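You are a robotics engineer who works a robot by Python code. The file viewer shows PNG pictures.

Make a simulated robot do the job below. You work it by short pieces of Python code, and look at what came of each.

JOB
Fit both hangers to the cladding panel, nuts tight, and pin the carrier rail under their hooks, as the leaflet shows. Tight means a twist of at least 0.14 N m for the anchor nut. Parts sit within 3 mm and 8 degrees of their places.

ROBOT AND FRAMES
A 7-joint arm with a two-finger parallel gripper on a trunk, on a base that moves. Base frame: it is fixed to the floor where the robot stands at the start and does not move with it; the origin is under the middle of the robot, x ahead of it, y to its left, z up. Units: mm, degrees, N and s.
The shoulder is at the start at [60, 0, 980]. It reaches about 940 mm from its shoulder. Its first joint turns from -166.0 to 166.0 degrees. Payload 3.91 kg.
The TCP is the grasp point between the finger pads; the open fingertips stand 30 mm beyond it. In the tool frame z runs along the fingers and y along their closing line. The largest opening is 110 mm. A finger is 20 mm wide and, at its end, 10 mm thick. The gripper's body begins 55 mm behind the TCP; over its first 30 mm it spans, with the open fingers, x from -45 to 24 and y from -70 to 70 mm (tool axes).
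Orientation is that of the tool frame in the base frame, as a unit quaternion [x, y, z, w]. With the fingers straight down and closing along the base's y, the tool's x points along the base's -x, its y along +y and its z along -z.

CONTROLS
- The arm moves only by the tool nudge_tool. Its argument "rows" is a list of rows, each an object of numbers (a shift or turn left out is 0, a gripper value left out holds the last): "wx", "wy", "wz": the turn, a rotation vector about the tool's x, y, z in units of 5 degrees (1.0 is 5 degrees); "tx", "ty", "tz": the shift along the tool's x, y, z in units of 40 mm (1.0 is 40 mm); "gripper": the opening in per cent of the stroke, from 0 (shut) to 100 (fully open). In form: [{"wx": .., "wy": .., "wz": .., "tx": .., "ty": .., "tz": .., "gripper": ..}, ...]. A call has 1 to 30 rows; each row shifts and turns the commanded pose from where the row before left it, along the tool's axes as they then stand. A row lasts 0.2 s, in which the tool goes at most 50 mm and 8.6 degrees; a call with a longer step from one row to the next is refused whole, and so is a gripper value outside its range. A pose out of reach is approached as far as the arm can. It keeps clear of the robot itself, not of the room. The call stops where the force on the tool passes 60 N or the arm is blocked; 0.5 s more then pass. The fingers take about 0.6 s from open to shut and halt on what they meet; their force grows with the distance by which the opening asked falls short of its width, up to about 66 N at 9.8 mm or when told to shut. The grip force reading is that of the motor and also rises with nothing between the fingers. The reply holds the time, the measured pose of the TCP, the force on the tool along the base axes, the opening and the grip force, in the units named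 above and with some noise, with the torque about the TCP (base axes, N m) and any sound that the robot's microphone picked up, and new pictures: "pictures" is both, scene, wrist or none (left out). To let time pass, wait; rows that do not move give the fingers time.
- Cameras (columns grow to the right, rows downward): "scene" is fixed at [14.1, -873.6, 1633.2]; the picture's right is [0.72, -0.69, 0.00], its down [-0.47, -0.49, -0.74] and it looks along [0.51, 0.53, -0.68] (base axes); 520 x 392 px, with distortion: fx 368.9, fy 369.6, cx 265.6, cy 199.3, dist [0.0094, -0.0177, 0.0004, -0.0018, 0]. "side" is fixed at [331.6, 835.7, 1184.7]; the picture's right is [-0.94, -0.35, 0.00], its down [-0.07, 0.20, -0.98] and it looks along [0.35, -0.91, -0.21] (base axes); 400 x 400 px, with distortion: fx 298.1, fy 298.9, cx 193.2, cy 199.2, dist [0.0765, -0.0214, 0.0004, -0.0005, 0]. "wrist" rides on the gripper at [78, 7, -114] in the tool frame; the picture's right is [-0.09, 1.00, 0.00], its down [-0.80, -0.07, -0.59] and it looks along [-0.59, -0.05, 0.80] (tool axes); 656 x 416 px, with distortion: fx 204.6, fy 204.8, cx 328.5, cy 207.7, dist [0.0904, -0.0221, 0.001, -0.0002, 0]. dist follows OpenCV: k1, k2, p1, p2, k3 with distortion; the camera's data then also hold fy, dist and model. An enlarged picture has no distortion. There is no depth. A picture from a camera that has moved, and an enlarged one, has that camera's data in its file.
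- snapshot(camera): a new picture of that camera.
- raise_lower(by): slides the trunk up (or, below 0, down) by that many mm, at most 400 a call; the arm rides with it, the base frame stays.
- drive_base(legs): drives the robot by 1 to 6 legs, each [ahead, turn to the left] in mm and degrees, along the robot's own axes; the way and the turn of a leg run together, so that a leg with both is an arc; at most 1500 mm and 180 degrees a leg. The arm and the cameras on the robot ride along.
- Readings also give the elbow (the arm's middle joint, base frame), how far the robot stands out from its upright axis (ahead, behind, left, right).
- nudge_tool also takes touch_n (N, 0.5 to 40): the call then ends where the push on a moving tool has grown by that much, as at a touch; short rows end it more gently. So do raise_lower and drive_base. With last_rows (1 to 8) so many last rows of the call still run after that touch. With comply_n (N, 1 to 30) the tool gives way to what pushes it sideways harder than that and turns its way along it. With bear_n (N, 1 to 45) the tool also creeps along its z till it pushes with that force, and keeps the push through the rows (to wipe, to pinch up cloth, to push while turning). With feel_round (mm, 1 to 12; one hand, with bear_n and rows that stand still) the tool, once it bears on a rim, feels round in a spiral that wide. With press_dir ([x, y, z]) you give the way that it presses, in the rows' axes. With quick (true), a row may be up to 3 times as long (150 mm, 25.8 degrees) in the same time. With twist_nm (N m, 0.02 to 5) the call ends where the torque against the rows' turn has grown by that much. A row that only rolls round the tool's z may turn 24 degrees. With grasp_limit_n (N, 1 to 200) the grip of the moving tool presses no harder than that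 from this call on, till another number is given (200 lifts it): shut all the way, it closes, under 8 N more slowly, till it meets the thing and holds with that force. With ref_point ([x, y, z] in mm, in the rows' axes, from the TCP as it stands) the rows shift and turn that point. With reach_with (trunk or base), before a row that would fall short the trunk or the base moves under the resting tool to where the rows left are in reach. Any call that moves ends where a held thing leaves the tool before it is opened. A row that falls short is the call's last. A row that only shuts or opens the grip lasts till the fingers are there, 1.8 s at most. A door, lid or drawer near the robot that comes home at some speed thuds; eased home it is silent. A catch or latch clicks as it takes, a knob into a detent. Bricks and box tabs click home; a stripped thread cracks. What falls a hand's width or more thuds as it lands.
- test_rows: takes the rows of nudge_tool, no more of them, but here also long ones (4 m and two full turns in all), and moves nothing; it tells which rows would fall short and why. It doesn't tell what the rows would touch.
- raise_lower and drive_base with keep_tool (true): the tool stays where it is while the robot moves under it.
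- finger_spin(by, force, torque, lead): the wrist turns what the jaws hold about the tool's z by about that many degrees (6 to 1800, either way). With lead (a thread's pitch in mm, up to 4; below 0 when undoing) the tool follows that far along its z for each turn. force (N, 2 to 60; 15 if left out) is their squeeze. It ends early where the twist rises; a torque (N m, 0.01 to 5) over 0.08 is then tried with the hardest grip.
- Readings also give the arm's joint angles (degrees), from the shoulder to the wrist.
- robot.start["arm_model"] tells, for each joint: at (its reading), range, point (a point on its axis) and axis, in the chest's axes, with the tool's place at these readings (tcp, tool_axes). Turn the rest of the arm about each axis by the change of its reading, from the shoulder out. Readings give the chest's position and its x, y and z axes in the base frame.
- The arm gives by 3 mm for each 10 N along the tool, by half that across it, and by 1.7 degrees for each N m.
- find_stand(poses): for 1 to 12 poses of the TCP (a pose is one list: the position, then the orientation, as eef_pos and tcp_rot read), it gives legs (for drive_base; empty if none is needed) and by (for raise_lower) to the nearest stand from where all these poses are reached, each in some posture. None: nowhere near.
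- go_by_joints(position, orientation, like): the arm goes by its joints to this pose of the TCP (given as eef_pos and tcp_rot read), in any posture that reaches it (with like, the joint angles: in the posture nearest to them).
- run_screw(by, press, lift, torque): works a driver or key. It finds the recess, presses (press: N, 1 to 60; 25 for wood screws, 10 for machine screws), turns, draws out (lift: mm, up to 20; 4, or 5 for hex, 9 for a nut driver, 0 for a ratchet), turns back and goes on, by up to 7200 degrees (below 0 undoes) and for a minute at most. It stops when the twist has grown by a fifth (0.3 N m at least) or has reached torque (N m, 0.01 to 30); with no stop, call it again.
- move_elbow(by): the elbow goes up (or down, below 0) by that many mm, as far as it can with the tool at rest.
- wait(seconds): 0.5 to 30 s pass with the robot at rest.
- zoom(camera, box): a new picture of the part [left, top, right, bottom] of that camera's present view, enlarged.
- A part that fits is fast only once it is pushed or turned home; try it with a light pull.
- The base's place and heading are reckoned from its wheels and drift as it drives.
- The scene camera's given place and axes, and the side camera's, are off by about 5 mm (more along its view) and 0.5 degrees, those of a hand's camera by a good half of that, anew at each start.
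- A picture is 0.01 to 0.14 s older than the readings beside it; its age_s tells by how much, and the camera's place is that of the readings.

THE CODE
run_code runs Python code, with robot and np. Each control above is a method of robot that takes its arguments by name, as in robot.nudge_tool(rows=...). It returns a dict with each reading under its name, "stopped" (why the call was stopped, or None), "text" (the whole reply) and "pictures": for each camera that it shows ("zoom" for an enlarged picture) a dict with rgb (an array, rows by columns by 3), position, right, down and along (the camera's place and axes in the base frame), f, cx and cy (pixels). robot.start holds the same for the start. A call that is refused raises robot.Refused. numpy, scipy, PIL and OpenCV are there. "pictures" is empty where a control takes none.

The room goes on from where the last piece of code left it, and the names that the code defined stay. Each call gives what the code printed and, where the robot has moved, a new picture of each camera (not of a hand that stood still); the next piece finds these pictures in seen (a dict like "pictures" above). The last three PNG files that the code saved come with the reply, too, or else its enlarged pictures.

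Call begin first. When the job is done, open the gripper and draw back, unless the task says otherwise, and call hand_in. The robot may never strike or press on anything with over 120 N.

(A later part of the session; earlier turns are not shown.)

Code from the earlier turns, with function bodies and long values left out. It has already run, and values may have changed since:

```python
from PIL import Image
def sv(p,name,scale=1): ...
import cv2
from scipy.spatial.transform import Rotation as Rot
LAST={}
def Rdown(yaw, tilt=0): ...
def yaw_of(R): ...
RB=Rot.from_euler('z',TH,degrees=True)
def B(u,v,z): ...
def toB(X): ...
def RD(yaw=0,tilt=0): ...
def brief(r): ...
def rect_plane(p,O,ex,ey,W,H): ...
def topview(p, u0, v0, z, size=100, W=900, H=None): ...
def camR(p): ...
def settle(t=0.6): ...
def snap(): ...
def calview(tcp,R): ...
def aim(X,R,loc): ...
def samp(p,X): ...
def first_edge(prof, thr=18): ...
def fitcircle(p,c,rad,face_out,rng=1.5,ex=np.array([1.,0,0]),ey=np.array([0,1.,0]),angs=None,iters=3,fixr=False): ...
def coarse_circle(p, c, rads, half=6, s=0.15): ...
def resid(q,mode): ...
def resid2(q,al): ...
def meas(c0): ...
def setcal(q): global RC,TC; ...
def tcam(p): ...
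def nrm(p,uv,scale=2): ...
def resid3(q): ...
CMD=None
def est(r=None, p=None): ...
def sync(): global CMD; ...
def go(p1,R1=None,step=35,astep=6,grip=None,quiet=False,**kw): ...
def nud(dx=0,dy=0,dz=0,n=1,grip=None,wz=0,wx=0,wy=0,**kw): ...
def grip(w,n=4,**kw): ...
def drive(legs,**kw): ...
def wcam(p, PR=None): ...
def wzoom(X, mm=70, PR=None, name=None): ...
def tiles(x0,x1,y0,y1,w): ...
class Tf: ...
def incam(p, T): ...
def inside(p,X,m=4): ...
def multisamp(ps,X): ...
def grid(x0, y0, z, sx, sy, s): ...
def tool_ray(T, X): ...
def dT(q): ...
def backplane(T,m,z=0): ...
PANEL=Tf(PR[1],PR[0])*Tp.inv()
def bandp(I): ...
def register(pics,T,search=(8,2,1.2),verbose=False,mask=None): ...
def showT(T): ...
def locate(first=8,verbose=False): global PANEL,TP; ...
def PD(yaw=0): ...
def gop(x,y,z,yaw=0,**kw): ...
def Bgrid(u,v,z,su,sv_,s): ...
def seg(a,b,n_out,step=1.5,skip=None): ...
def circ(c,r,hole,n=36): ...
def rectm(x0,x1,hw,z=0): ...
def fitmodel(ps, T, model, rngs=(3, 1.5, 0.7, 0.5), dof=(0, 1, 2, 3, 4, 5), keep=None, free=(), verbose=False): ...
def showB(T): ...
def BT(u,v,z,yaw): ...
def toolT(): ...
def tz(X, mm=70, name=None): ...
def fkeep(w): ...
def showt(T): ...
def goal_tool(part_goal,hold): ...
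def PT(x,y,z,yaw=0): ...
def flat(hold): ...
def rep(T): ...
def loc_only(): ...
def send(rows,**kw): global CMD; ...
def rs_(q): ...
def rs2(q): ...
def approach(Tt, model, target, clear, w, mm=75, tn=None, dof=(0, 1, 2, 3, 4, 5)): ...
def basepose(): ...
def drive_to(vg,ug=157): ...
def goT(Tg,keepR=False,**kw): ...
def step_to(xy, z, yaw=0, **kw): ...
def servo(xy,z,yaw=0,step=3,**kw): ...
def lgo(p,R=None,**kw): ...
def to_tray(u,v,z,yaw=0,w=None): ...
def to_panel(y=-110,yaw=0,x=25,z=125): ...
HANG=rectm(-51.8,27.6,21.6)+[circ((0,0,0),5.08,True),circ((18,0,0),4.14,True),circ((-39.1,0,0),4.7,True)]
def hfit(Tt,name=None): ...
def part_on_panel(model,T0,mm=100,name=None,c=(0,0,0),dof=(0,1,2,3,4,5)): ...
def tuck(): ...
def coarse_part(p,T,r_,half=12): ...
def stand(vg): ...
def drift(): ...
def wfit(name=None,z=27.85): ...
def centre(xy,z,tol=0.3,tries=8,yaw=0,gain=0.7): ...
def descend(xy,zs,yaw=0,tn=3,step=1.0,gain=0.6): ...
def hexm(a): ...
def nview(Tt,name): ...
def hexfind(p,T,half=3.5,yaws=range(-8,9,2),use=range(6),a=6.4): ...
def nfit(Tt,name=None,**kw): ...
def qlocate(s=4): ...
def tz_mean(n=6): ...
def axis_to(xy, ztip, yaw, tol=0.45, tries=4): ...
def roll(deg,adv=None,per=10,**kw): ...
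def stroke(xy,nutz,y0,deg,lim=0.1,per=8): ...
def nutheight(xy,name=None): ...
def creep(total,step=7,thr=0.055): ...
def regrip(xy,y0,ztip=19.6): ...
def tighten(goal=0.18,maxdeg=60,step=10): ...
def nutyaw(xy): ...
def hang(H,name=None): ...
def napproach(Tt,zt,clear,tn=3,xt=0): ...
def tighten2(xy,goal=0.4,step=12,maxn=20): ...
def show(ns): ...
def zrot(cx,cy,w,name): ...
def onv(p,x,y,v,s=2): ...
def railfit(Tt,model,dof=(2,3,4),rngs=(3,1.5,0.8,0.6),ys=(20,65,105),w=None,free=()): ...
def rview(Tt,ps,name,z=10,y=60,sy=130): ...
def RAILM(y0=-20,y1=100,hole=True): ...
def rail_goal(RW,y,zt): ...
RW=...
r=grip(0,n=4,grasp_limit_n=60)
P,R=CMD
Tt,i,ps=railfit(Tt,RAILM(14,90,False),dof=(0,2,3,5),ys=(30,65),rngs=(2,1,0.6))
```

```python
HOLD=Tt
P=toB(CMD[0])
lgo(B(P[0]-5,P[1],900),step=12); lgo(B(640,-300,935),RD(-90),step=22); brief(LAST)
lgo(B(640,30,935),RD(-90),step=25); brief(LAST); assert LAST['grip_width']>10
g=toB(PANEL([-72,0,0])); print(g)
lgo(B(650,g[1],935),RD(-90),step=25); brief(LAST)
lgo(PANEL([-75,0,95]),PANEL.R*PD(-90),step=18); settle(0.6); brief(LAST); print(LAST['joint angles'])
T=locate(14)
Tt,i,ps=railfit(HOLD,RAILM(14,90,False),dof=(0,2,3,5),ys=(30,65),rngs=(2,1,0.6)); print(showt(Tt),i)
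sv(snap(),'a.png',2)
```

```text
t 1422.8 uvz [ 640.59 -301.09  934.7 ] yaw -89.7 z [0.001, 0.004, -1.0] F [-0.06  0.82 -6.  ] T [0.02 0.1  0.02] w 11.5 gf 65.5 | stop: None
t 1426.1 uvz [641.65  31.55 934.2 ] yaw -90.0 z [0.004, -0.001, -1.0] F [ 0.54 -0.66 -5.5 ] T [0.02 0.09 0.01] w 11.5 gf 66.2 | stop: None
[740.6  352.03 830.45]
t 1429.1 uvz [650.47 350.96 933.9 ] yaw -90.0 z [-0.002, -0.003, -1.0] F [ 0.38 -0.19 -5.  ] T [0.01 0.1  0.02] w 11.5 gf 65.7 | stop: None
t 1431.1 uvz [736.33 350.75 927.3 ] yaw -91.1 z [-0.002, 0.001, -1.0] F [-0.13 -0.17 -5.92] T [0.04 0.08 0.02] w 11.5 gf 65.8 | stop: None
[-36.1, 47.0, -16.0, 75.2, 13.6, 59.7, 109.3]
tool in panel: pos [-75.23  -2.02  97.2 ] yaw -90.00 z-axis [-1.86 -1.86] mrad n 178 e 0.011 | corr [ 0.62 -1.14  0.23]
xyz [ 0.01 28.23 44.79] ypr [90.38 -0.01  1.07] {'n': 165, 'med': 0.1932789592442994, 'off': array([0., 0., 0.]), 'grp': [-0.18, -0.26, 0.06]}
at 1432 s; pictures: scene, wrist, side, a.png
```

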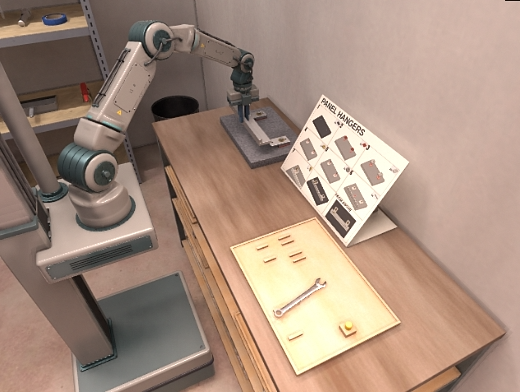

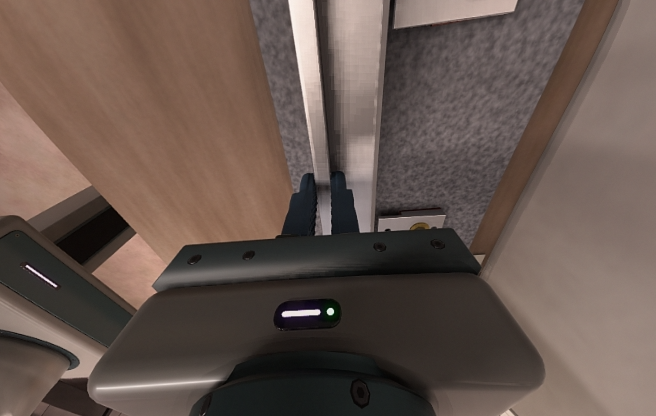

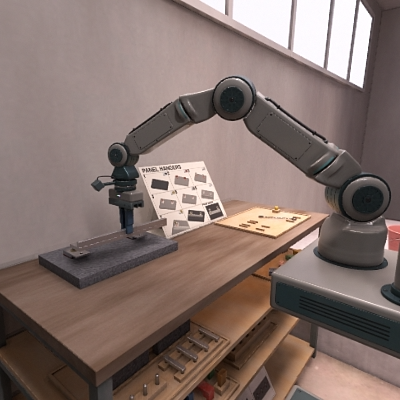

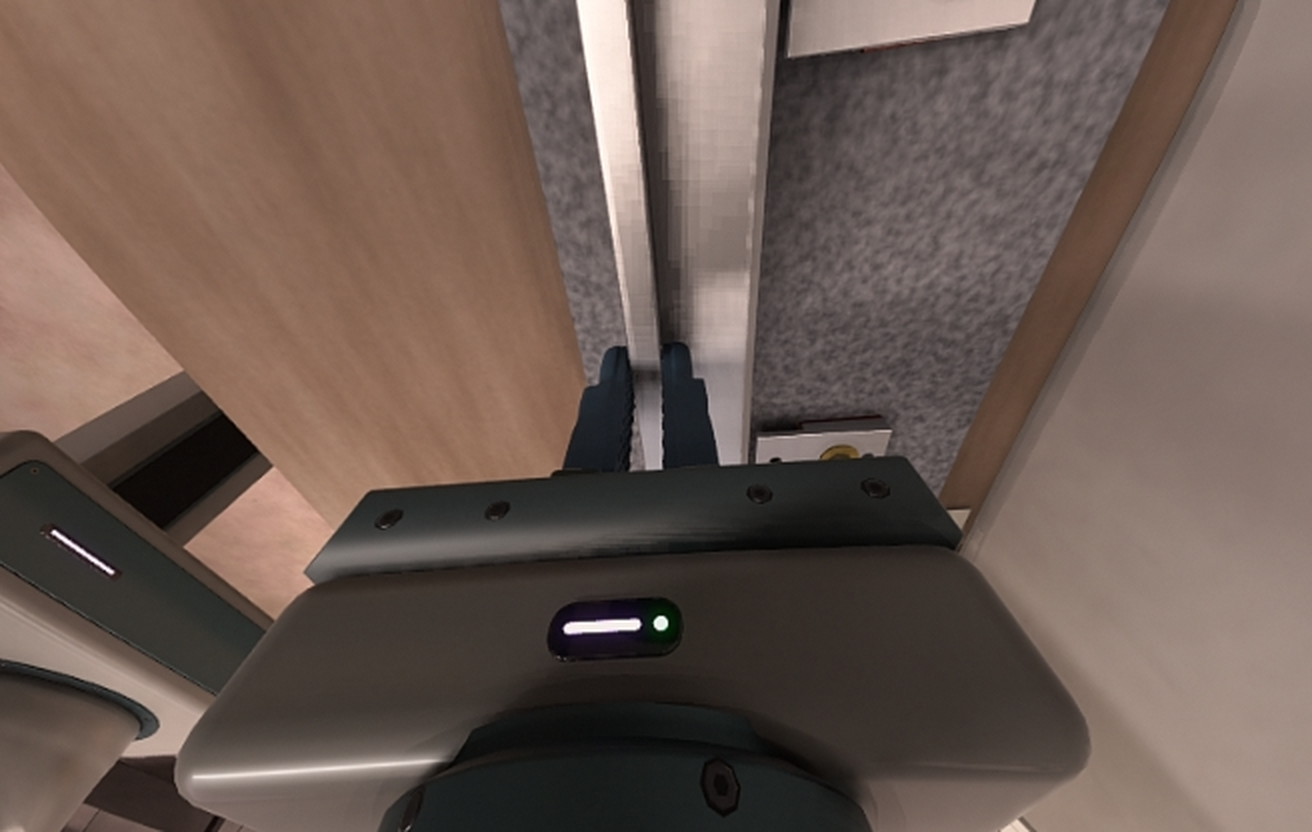

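```python
gop(-74,0,54,-90,step=8,quiet=True); qlocate(); print(showT(TP)); print(showt(railfit(HOLD,RAILM(14,90,False),dof=(0,2,3,5),ys=(30,65),rngs=(2,1,0.6))[0]))
for z in (47,45,44,43,42,41,40.2):
    r=gop(-74,0,z,-90,step=1,touch_n=4,quiet=True); qlocate(); F=PANEL.R.inv().apply(LAST['mean force']); print(TP.t,'%.2f'%yaw_of(TP.R),F,PANEL.R.inv().apply(LAST['wrist_torque']),r['stopped'])
    if F[2]>-1.5: break
```

```text
pos [-74.12   0.41  52.91] yaw -90.01 z-axis [-1.82 -1.6 ] mrad
xyz [ 0.03 28.06 45.39] ypr [90.27 -0.01  1.86]
[-73.72   0.39  47.45] -90.01 [ 0.2  -0.07 -5.94] [-0.    0.04  0.04] None
[-73.52  -0.04  44.56] -90.00 [ 0.05 -0.39 -5.68] [-0.05  0.1  -0.01] None
[-73.28  -0.42  43.99] -90.01 [-0.04 -0.09 -6.1 ] [ 0.01  0.11 -0.02] None
[-74.74   0.55  43.13] -90.01 [-0.16 -0.06 -6.06] [ 0.01  0.08 -0.  ] None
[-74.17  -0.73  42.7 ] -90.07 [-0.06  0.33 -4.32] [-0.18  0.07  0.03] None
t 1441.9 uvz [738.48 352.52 871.7 ] yaw -91.3 z [0.003, 0.0, -1.0] F [-0.13  0.06 -3.7 ] T [-0.23  0.09 -0.02] w 11.5 gf 66.2 | stop: stopped in row 2: the force on the tool changed by as much as was asked; the commanded pose now lies on the row's line, as far along as the tool got
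[-73.92  -0.75  42.57] -90.14 [ 0.03  0.29 -4.69] [-0.21  0.06 -0.02] stopped in row 2: the force on the tool changed by as much as was asked; the commanded pose now lies on the row's line, as far along as the tool got
t 1443.6 uvz [738.42 352.4  871.6 ] yaw -91.4 z [0.003, 0.0, -1.0] F [-0.7  -0.76 -4.4 ] T [-0.19  0.12 -0.06] w 11.5 gf 66.0 | stop: stopped in row 3: the force on the tool changed by as much as was asked; the commanded pose now lies on the row's line, as far along as the tool got
[-74.39  -1.61  42.54] -90.16 [-0.12  0.11 -4.55] [-0.17  0.09 -0.03] stopped in row 3: the force on the tool changed by as much as was asked; the commanded pose now lies on the row's line, as far along as the tool got
at 1444 s; pictures: scene, wrist, side, 3770_zoom.png, 3771_zoom.png, 3772_zoom.png
```

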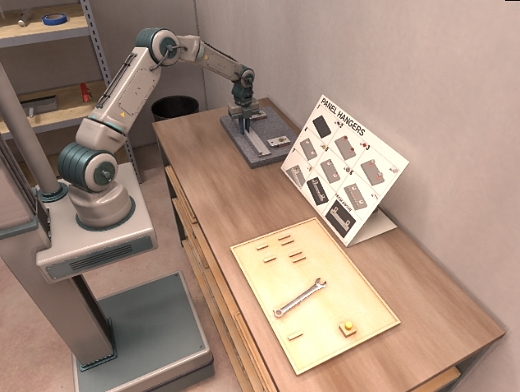

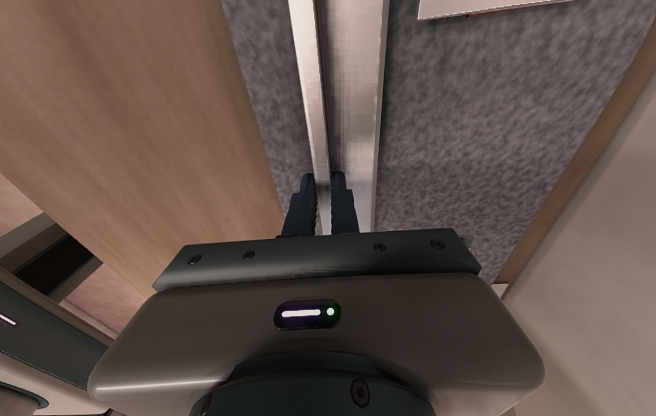

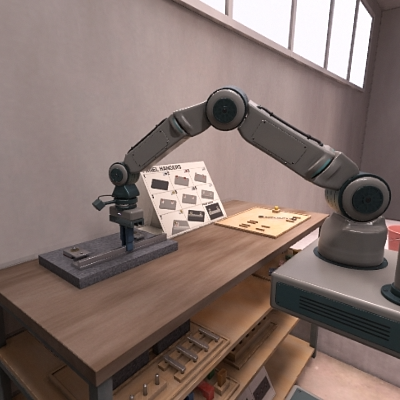

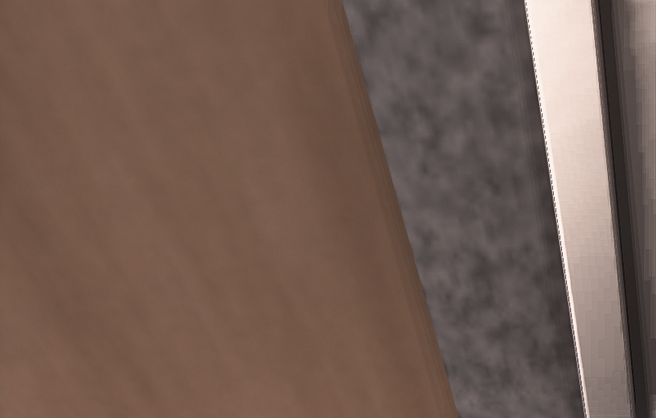

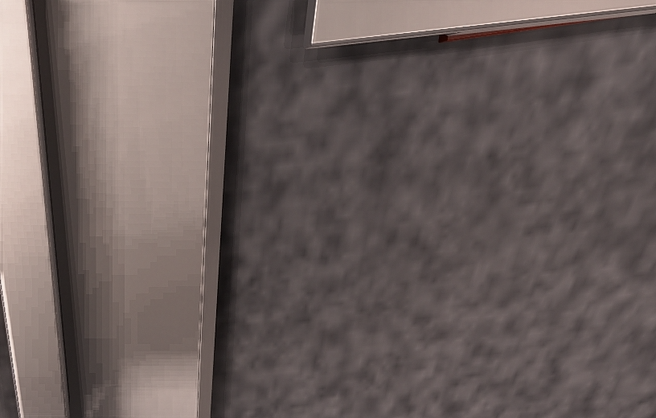

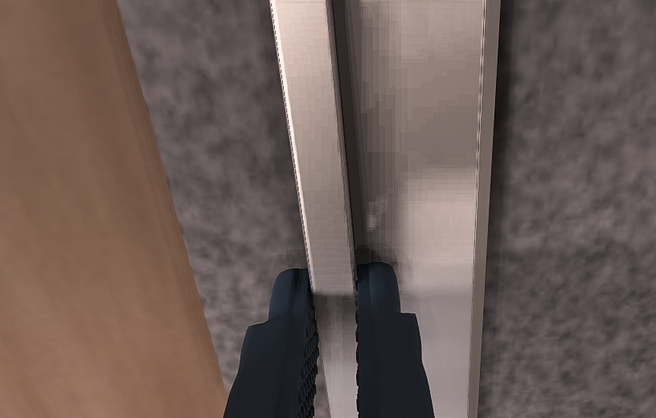

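```python
for k in range(5):
    nud(dz=0.6,n=2); qlocate(); F=PANEL.R.inv().apply(LAST['mean force']); print(TP.t,'%.2f'%yaw_of(TP.R),F,PANEL.R.inv().apply(LAST['wrist_torque']))
    if F[2]>-1.5: break
grip(24,n=6,grasp_limit_n=30); brief(LAST)
gop(-74,32,45,-90,step=8,quiet=True); qlocate(); print(showT(TP),LAST['mean force'])
RP=PT(-46,0,0,0)
def rail_on_panel(RP,ys=(50,80,108),y0=46,name=None,rngs=(3,1.5,0.8,0.5),hole=True,y1=100):
    Tt=TP.inv()*RP; Tt,i,ps=railfit(Tt,RAILM(y0,y1,hole),dof=(2,3,4) if hole else (2,3),ys=ys,rngs=rngs); Q=TP*Tt
    Q=PT(Q.t[0],Q.t[1],0,Q.R.as_euler('ZYX',degrees=True)[0]); print('rail',Q.t[:2],'yaw %.2f'%Q.R.as_euler('ZYX',degrees=True)[0],'hole',Q([0,110,0])[:2],i['n'],'%.3f'%i['med'],i['grp'])
    if name: rview(Tt,ps,name,y=80,sy=100)
    return Q
RP=rail_on_panel(RP,name='a.png'); sv(snap(),'b.png',2)
```

```text
[-74.06  -0.64  42.64] -90.18 [-0.27  0.36 -4.95] [-0.14  0.09 -0.06]
[-74.06  -0.63  42.6 ] -90.18 [-0.22 -0.19 -4.8 ] [-0.13  0.12 -0.02]
[-74.06  -0.67  42.4 ] -90.19 [-0.46 -0.37 -2.82] [-0.17  0.12 -0.  ]
[-74.07  -0.67  42.4 ] -90.18 [-0.16 -0.03  0.27] [-0.18  0.12 -0.01]
t 1450.2 uvz [739.18 351.7  872.  ] yaw -91.3 z [0.003, 0.0, -1.0] F [-0.16  0.04 -0.44] T [ 0.01 -0.04  0.01] w 23.6 gf 0.0 | stop: None
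pos [-75.28  31.37  43.39] yaw -89.77 z-axis [-1.56  4.5 ] mrad [0.04, 0.0, -0.45]
rail [-46.38  -2.85] yaw -0.16 hole [-46.07 107.15] 237 0.061 [-0.06, -0.02, -0.18, 0.01]
at 1452 s; pictures: scene, wrist, side, a.png, b.png
```

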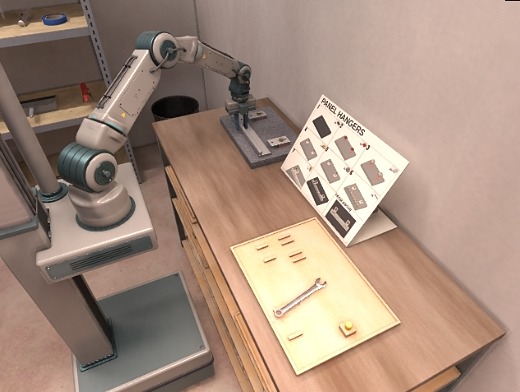

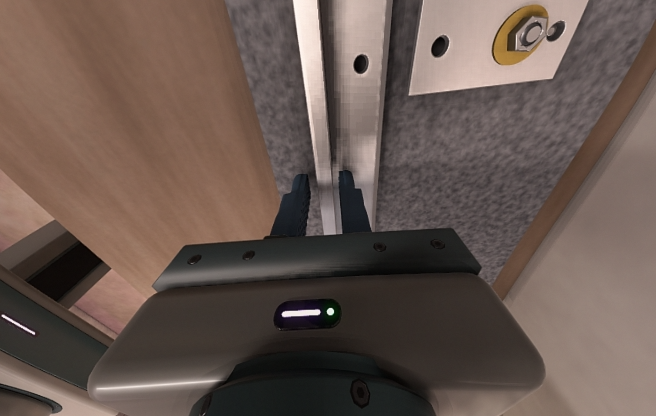

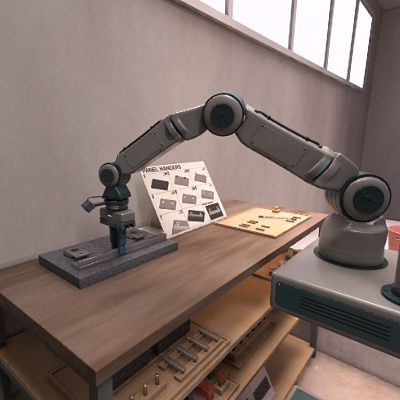

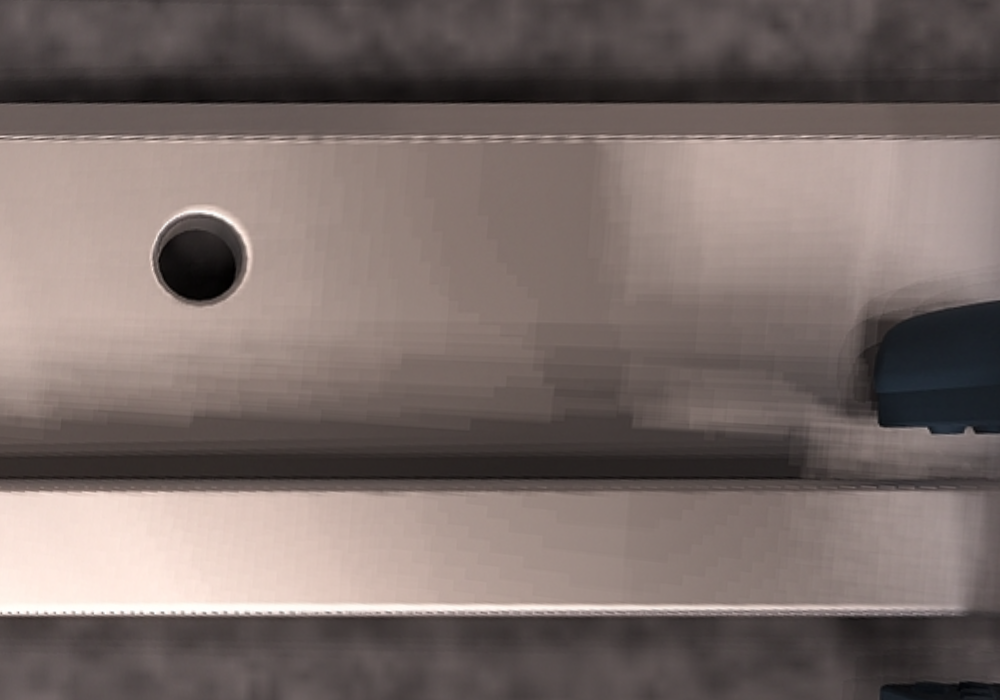

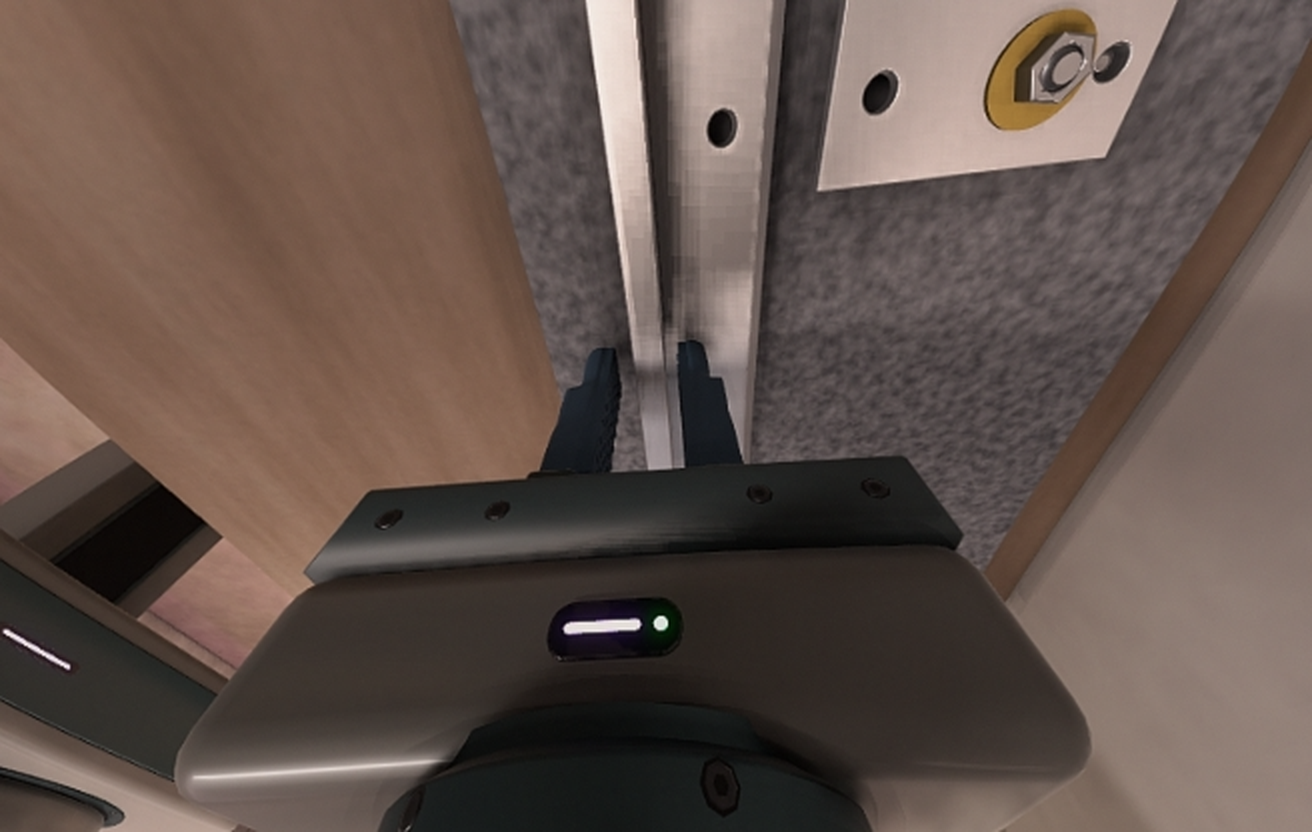

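```python
gop(-74.2,26,42.8,-90.16,step=3,quiet=True); qlocate(); print(showT(TP))
r=grip(0,n=8,grasp_limit_n=35); brief(r); qlocate()
RP=rail_on_panel(RP,rngs=(1.5,0.8,0.5),y0=42); HOLD=TP.inv()*RP; print(showt(HOLD))
HL=PT(35.0,110.3,15.9,-0.3)
def hang2(H,name=None):
    Tt=TP.inv()*H; p=tz(Tt([-15,0,0]),100,name); Tt,i=fitmodel(p,Tt,HANG,keep=fkeep(12),dof=(2,3,4),rngs=(1.5,1,0.7,0.5)); Q=TP*Tt
    Q=PT(Q.t[0],Q.t[1],15.9,Q.R.as_euler('ZYX',degrees=True)[0])
    print('hanger',Q.t[:2],'yaw %.2f'%Q.R.as_euler('ZYX',degrees=True)[0],'pin hole',Q([-39.1,0,0])[:2],'e %.2f'%i['med'],i['n']); return Q
HL=hang2(HL)
def slide(dx,dy,dyaw=0,dz=0,step=1.5,tn=8):
    P,R=CMD; r=go(P+PANEL.R.apply([dx,dy,dz]),Rot.from_euler('z',dyaw,degrees=True)*R,step=step,quiet=True,touch_n=tn); f=PANEL.R.inv().apply(r['wrist_force']); qlocate(); Q=TP*HOLD
    print('hole',Q([0,110,0]),'ypr',Q.R.as_euler('ZYX',degrees=True),'F run',f,'F',PANEL.R.inv().apply(LAST['mean force']),'T',PANEL.R.inv().apply(LAST['wrist_torque'])); return Q
Q=slide(5,2.0); Q=slide(5,110.45-Q([0,110,0])[1])
RP=rail_on_panel(Q,rngs=(1.5,0.8,0.5),y0=42,name='a.png')
```

```text
pos [-73.61  26.06  43.03] yaw -90.26 z-axis [-2.1   3.79] mrad
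t 1455.9 uvz [739.73 379.18 872.9 ] yaw -91.4 z [-0.002, 0.004, -1.0] F [-0.07  0.68  0.01] T [ 0.02 -0.03  0.02] w 11.6 gf 30.2 | stop: None
rail [-46.48  -3.33] yaw -0.18 hole [-46.14 106.67] 250 0.059 [-0.06, -0.02, -0.06, -0.0]
xyz [-29.34  27.79  42.42] ypr [90.03 -0.11 -0.19]
hanger [ 34.68 110.44] yaw -0.35 pin hole [ -4.42 110.68] e 0.15 192
hole [-40.69 108.49   0.01] ypr [-0.35 -0.03 -0.01] F run [-0.8  -1.03 -0.  ] F [-1.21  0.38  0.05] T [-0.01 -0.01 -0.11]
hole [-36.09 110.34   0.13] ypr [-0.33 -0.02  0.08] F run [-0.24 -2.31 -0.11] F [-0.98 -1.55 -0.46] T [-0.08  0.07 -0.04]
rail [-36.79   0.27] yaw -0.44 hole [-35.94 110.26] 247 0.054 [-0.08, -0.01, -0.13, 0.0]
at 1460 s; pictures: scene, wrist, side, a.png
```

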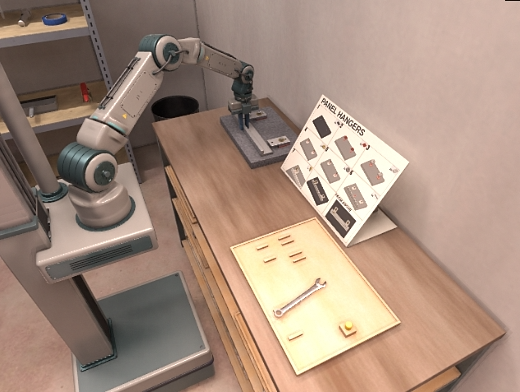

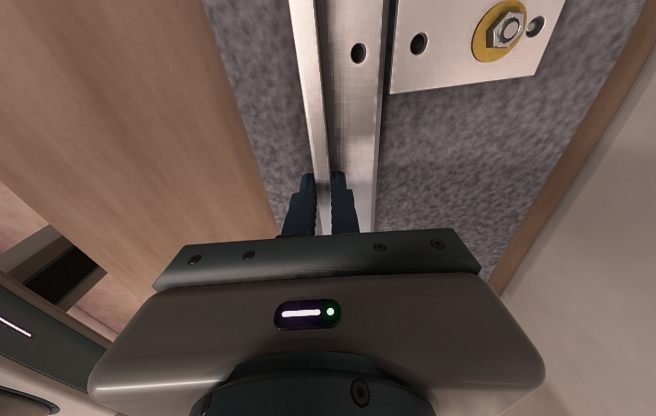

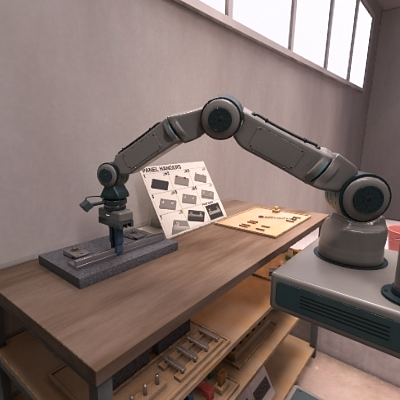

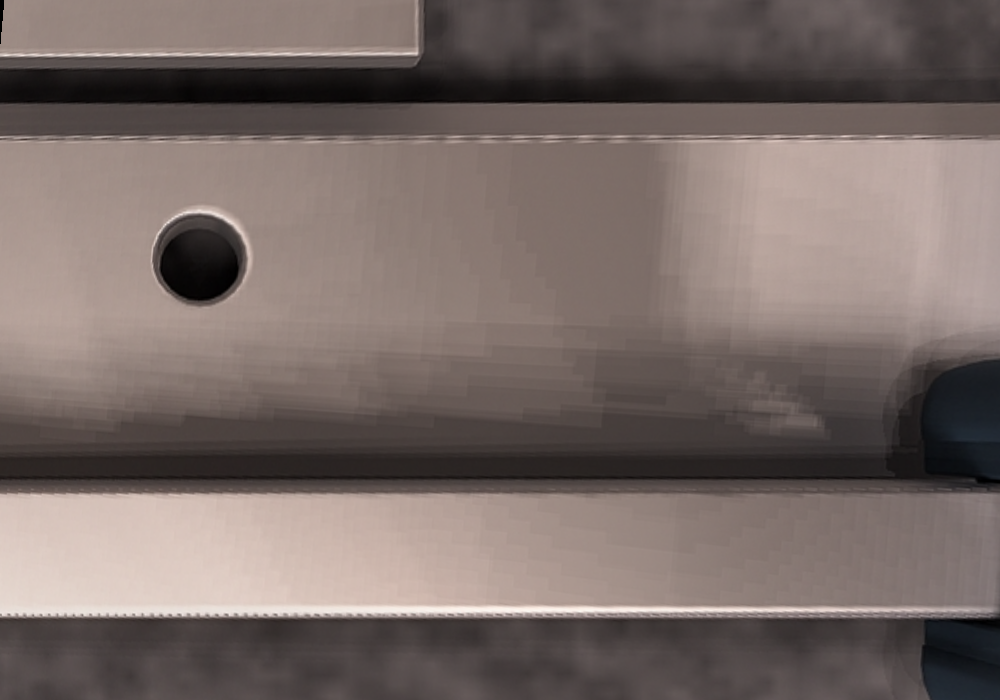

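```python
HOLD=TP.inv()*RP; Q=RP
def yw(Q): return Q.R.as_euler('ZYX',degrees=True)[0]
for k in range(6):
    h=Q([0,110,0]); dx=min(5,-8-h[0])
    if dx<1: break
    Fz=LAST['mean force'][2]
    Q=slide(dx,0.6*(110.55-h[1]),0.6*(0.15-yw(Q)),dz=np.clip(Fz*0.15,-0.4,0.4),step=1.2,tn=6)
    if LAST['stopped'] or np.linalg.norm(LAST['mean force'])>7: break
HL=hang2(HL); tz(TP.inv()([-8,105,12]),70,'a.png'); sv(snap(),'b.png',2)
```

```text
hole [-31.45 110.39  -0.14] ypr [ 0.01  0.01 -0.11] F run [-1.87  0.18  0.21] F [-1.42  0.36  0.23] T [-0.11 -0.11 -0.07]
t 1463.0 uvz [756.4 382.3 872.8] yaw -91.1 z [0.0, 0.007, -1.0] F [0.76 0.57 0.6 ] T [-0.04 -0.01 -0.08] w 11.8 gf 30.6 | stop: stopped in row 3: the force on the tool changed by as much as was asked; the commanded pose now lies on the row's line, as far along as the tool got
hole [-29.63 110.75  -0.1 ] ypr [ 0.03 -0.02 -0.1 ] F run [0.75 0.58 0.6 ] F [1.32 0.18 0.57] T [ 0.03 -0.2  -0.05]
hole [-24.61 110.69  -0.08] ypr [-0.03  0.05 -0.07] F run [-1.17  0.01 -0.4 ] F [-1.28  0.5   0.17] T [ 0.03  0.   -0.04]
hole [-19.96 110.31  -0.21] ypr [-0.02  0.01 -0.17] F run [-1.    1.02 -0.2 ] F [-1.47  0.33  0.12] T [-0.31  0.04 -0.19]
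hole [-15.07 111.11  -0.14] ypr [ 0.37 -0.01 -0.17] F run [-1.12  0.45 -0.2 ] F [-1.52  0.39 -0.02] T [-0.   -0.05 -0.04]
hole [-10.19 111.1   -0.2 ] ypr [ 0.36  0.01 -0.21] F run [-1.31  0.38 -0.  ] F [-1.21  0.11  0.2 ] T [-0.05 -0.03 -0.02]
hanger [ 34.91 110.44] yaw -0.29 pin hole [ -4.19 110.64] e 0.12 199
at 1471 s; pictures: scene, wrist, side, a.png, b.png
```

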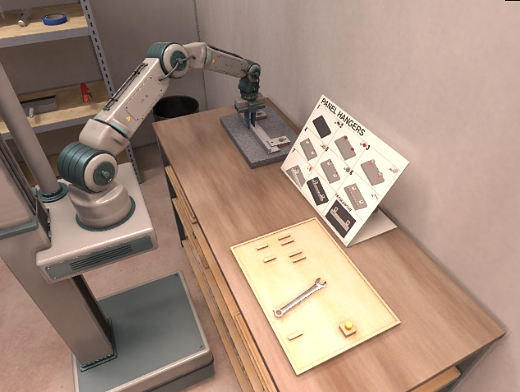

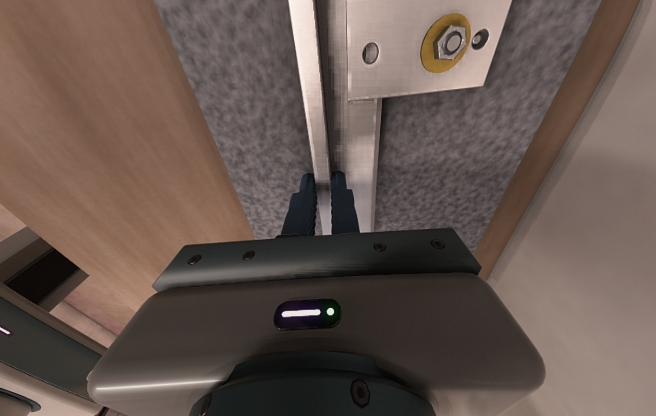

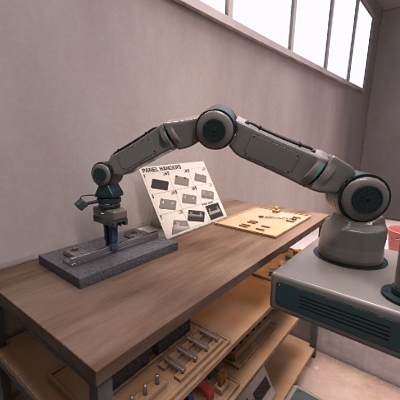

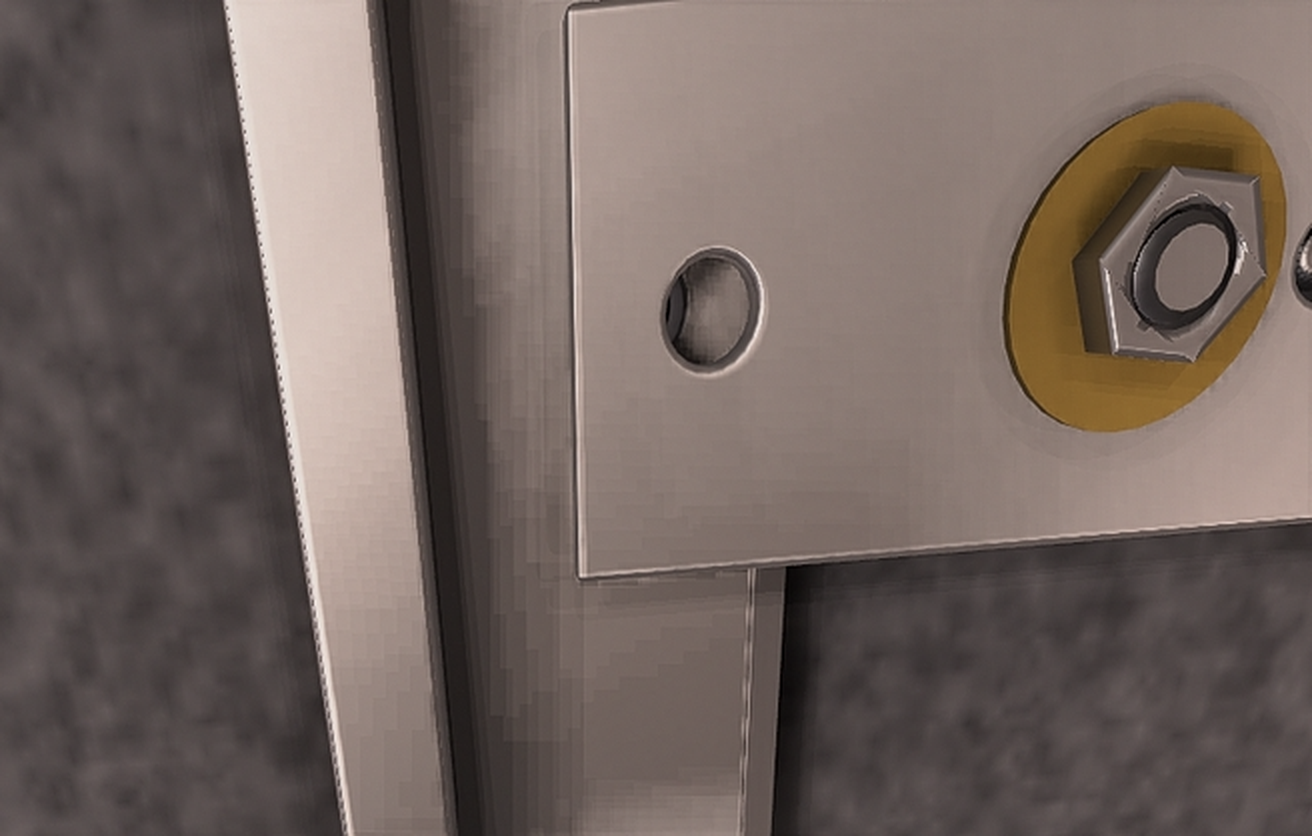

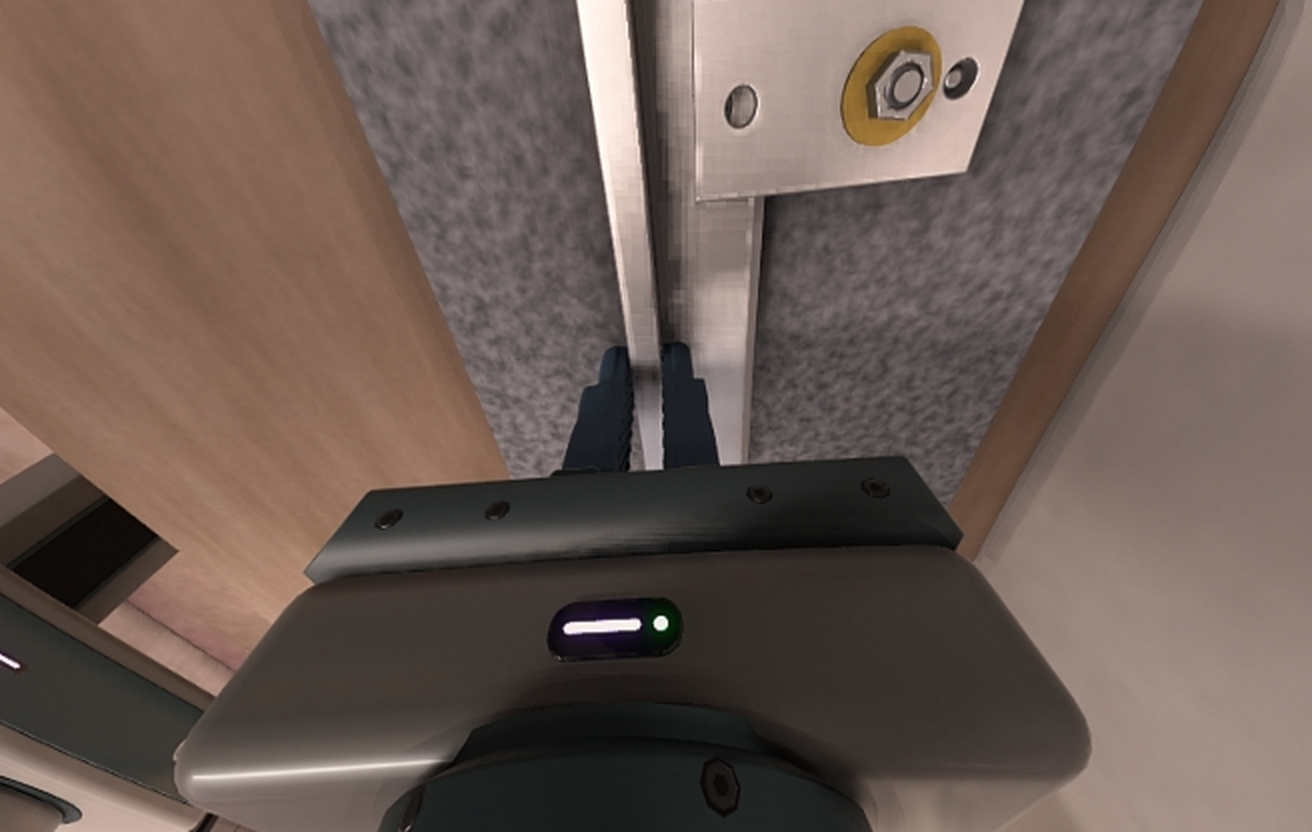

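```python
def rail_edges(RP):
    Tt=TP.inv()*RP; m=[seg((-33.35,42,26),(-33.35,125,26),(-1,0,0),step=2),seg((-22.62,42,26),(-22.62,125,26),(1,0,0),step=2),seg((12,42,10),(12,82,10),(1,0,0),step=2)]
    Tt,i,ps=railfit(Tt,m,dof=(2,3),ys=(50,80,108),rngs=(1.0,0.7,0.5)); Q=TP*Tt; Q=PT(Q.t[0],Q.t[1],0,yw(Q))
    print('rail',Q.t[:2],'yaw %.2f'%yw(Q),'hole',Q([0,110,0])[:2],i['n'],'%.3f'%i['med'],i['grp']); return Q
Q=rail_edges(Q); HOLD=TP.inv()*Q
G=np.array([-4.15,110.55])
for k in range(8):
    h=Q([0,110,0]); e=G-h[:2]
    if np.linalg.norm(e)<0.25 and abs(yw(Q)-0.1)<0.3: break
    g=0.7; Q=slide(g*e[0],g*e[1],0.4*(0.1-yw(Q)),step=1.0,tn=7)
    if np.linalg.norm(LAST['mean force'])>7: break
Q=rail_edges(Q); HL=hang2(HL)
def holeview(name,z=15.9,c=G):
    p=tz(TP.inv()([c[0],c[1],z]),30); I=multisamp([incam(p,TP)],grid(c[0],c[1],z,18,22,0.025))[0].astype(np.uint8).copy()
    cv2.drawMarker(I,(440,360),(0,255,0),0,20,1); cv2.circle(I,(440,360),180,(0,255,0),1); Image.fromarray(I).save(name); return incam(p,TP)
ph=holeview('a.png'); holeview('b.png',10); print(ph['position'])
```

```text
rail [-9.4  1.1] yaw 0.46 hole [-10.29 111.1 ] 218 0.051 [-0.03, -0.01, -0.08]
hole [ -6.09 110.19   0.1 ] ypr [ 0.49 -0.01  0.05] F run [-2.72 -0.13  0.  ] F [-1.48  1.56  0.29] T [-0.15 -0.12 -0.05]
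hole [ -3.81 109.88   0.08] ypr [-0.05 -0.01  0.02] F run [-0.86 -0.84  0.3 ] F [-0.85 -0.25 -0.06] T [-0.11 -0.05 -0.04]
hole [ -3.29 110.92   0.05] ypr [-0.08 -0.   -0.  ] F run [-0.41 -1.53  0.31] F [-0.13 -0.65 -0.25] T [-0.07 -0.06  0.  ]
hole [ -4.56 110.9    0.03] ypr [ 0.09 -0.06 -0.03] F run [ 0.18 -1.11 -0.29] F [0.51 0.3  0.02] T [0.13 0.02 0.01]
hole [ -4.82 110.87   0.04] ypr [ 0.1  -0.06 -0.02] F run [ 1.04  0.36 -0.9 ] F [-0.1   0.32 -0.21] T [ 0.02 -0.09  0.14]
hole [ -3.77 110.69  -0.04] ypr [-0.09 -0.01 -0.06] F run [-1.7  -0.29  0.  ] F [-0.77  0.37 -0.1 ] T [-0.04  0.01 -0.07]
hole [ -3.69 110.69  -0.04] ypr [-0.1  -0.01 -0.06] F run [-1.27 -0.02 -0.3 ] F [-1.23  0.68  0.07] T [-0.14 -0.04 -0.04]
hole [ -4.48 110.02   0.02] ypr [ 0.32  0.1  -0.06] F run [-0.19 -0.09 -3.7 ] F [-0.42  0.14 -1.64] T [ 0.    0.05 -0.04]
rail [-3.87  0.02] yaw 0.32 hole [ -4.48 110.02] 218 0.051 [-0.04, -0.01, -0.1]
hanger [ 34.96 110.46] yaw -0.33 pin hole [ -4.14 110.69] e 0.13 203
[-20.67 112.02 162.18]
at 1481 s; pictures: scene, wrist, side, a.png, b.png
```

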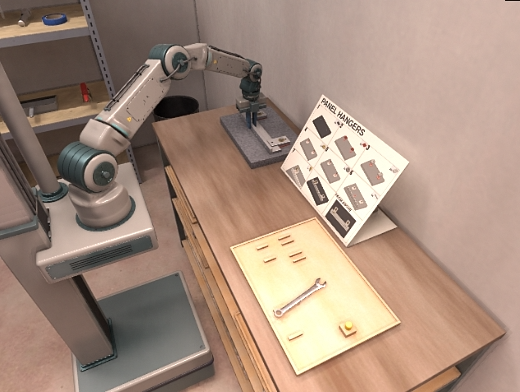

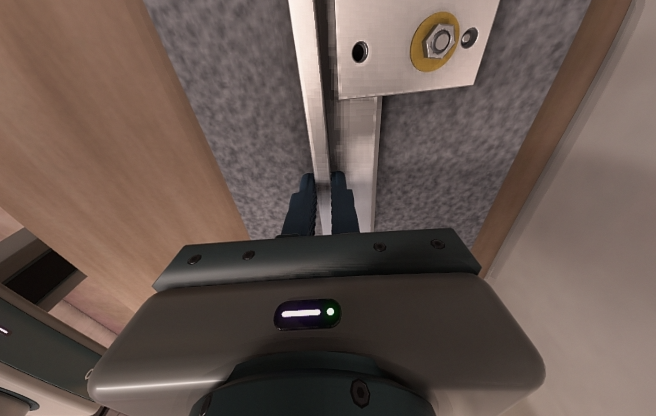

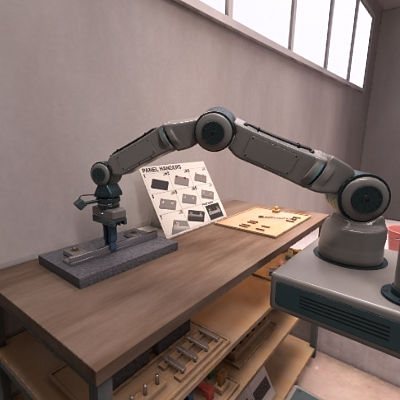

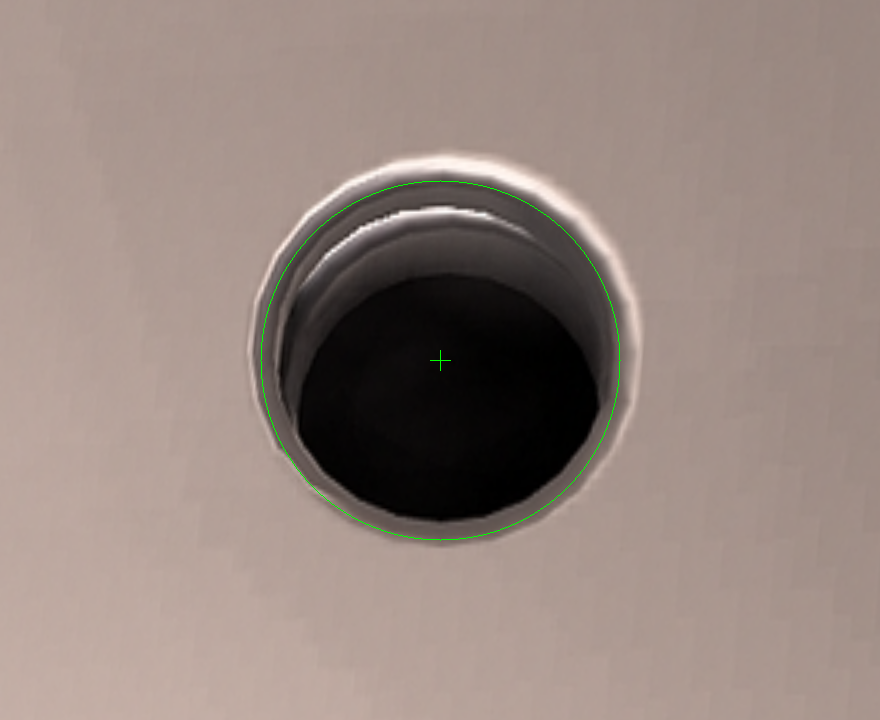

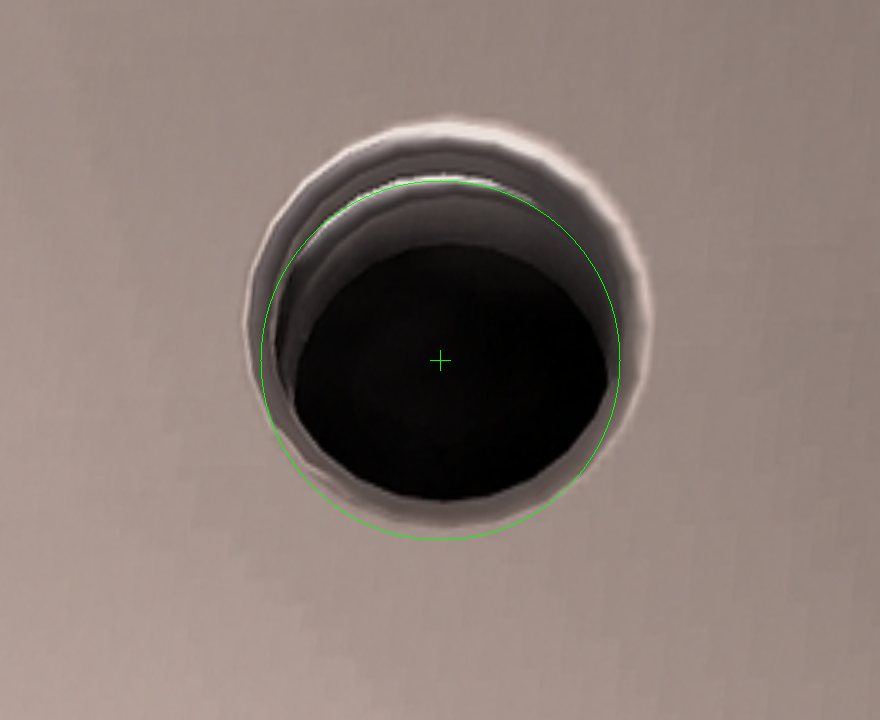

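```python
G=np.array([-4.08,110.48]); HOLD=TP.inv()*Q
for k in range(14):
    h=Q([0,110,0]); e=G-h[:2]
    if np.linalg.norm(e)<0.22: break
    d=e*min(0.6,0.3/np.linalg.norm(e))
    P,R=CMD; go(P+PANEL.R.apply([d[0],d[1],0]),R,quiet=True); qlocate(); Q=TP*HOLD; print(Q([0,110,0]),'%.2f'%yw(Q),PANEL.R.inv().apply(LAST['mean force']))
Q=rail_edges(Q); holeview('a.png',15.9,G); holeview('b.png',10,G)
```

```text
[ -4.23 110.09  -0.04] 0.28 [-0.83 -0.31 -0.26]
[ -4.23 110.1   -0.04] 0.28 [-0.11 -0.87 -0.2 ]
[ -4.3  110.14  -0.04] 0.30 [-0.4  -0.77  0.27]
[ -3.88 111.07  -0.1 ] 0.24 [-1.04 -0.99  0.37]
[ -5.01 109.76  -0.03] 0.41 [-0.08  1.62  0.02]
[ -4.19 110.19  -0.11] 0.28 [-0.29 -1.31 -0.08]
[ -4.18 110.36  -0.12] 0.30 [-0.44 -1.37  0.17]
rail [-3.58  0.36] yaw 0.30 hole [ -4.15 110.36] 218 0.050 [-0.04, -0.01, -0.1]
at 1488 s; pictures: scene, wrist, side, a.png, b.png
```

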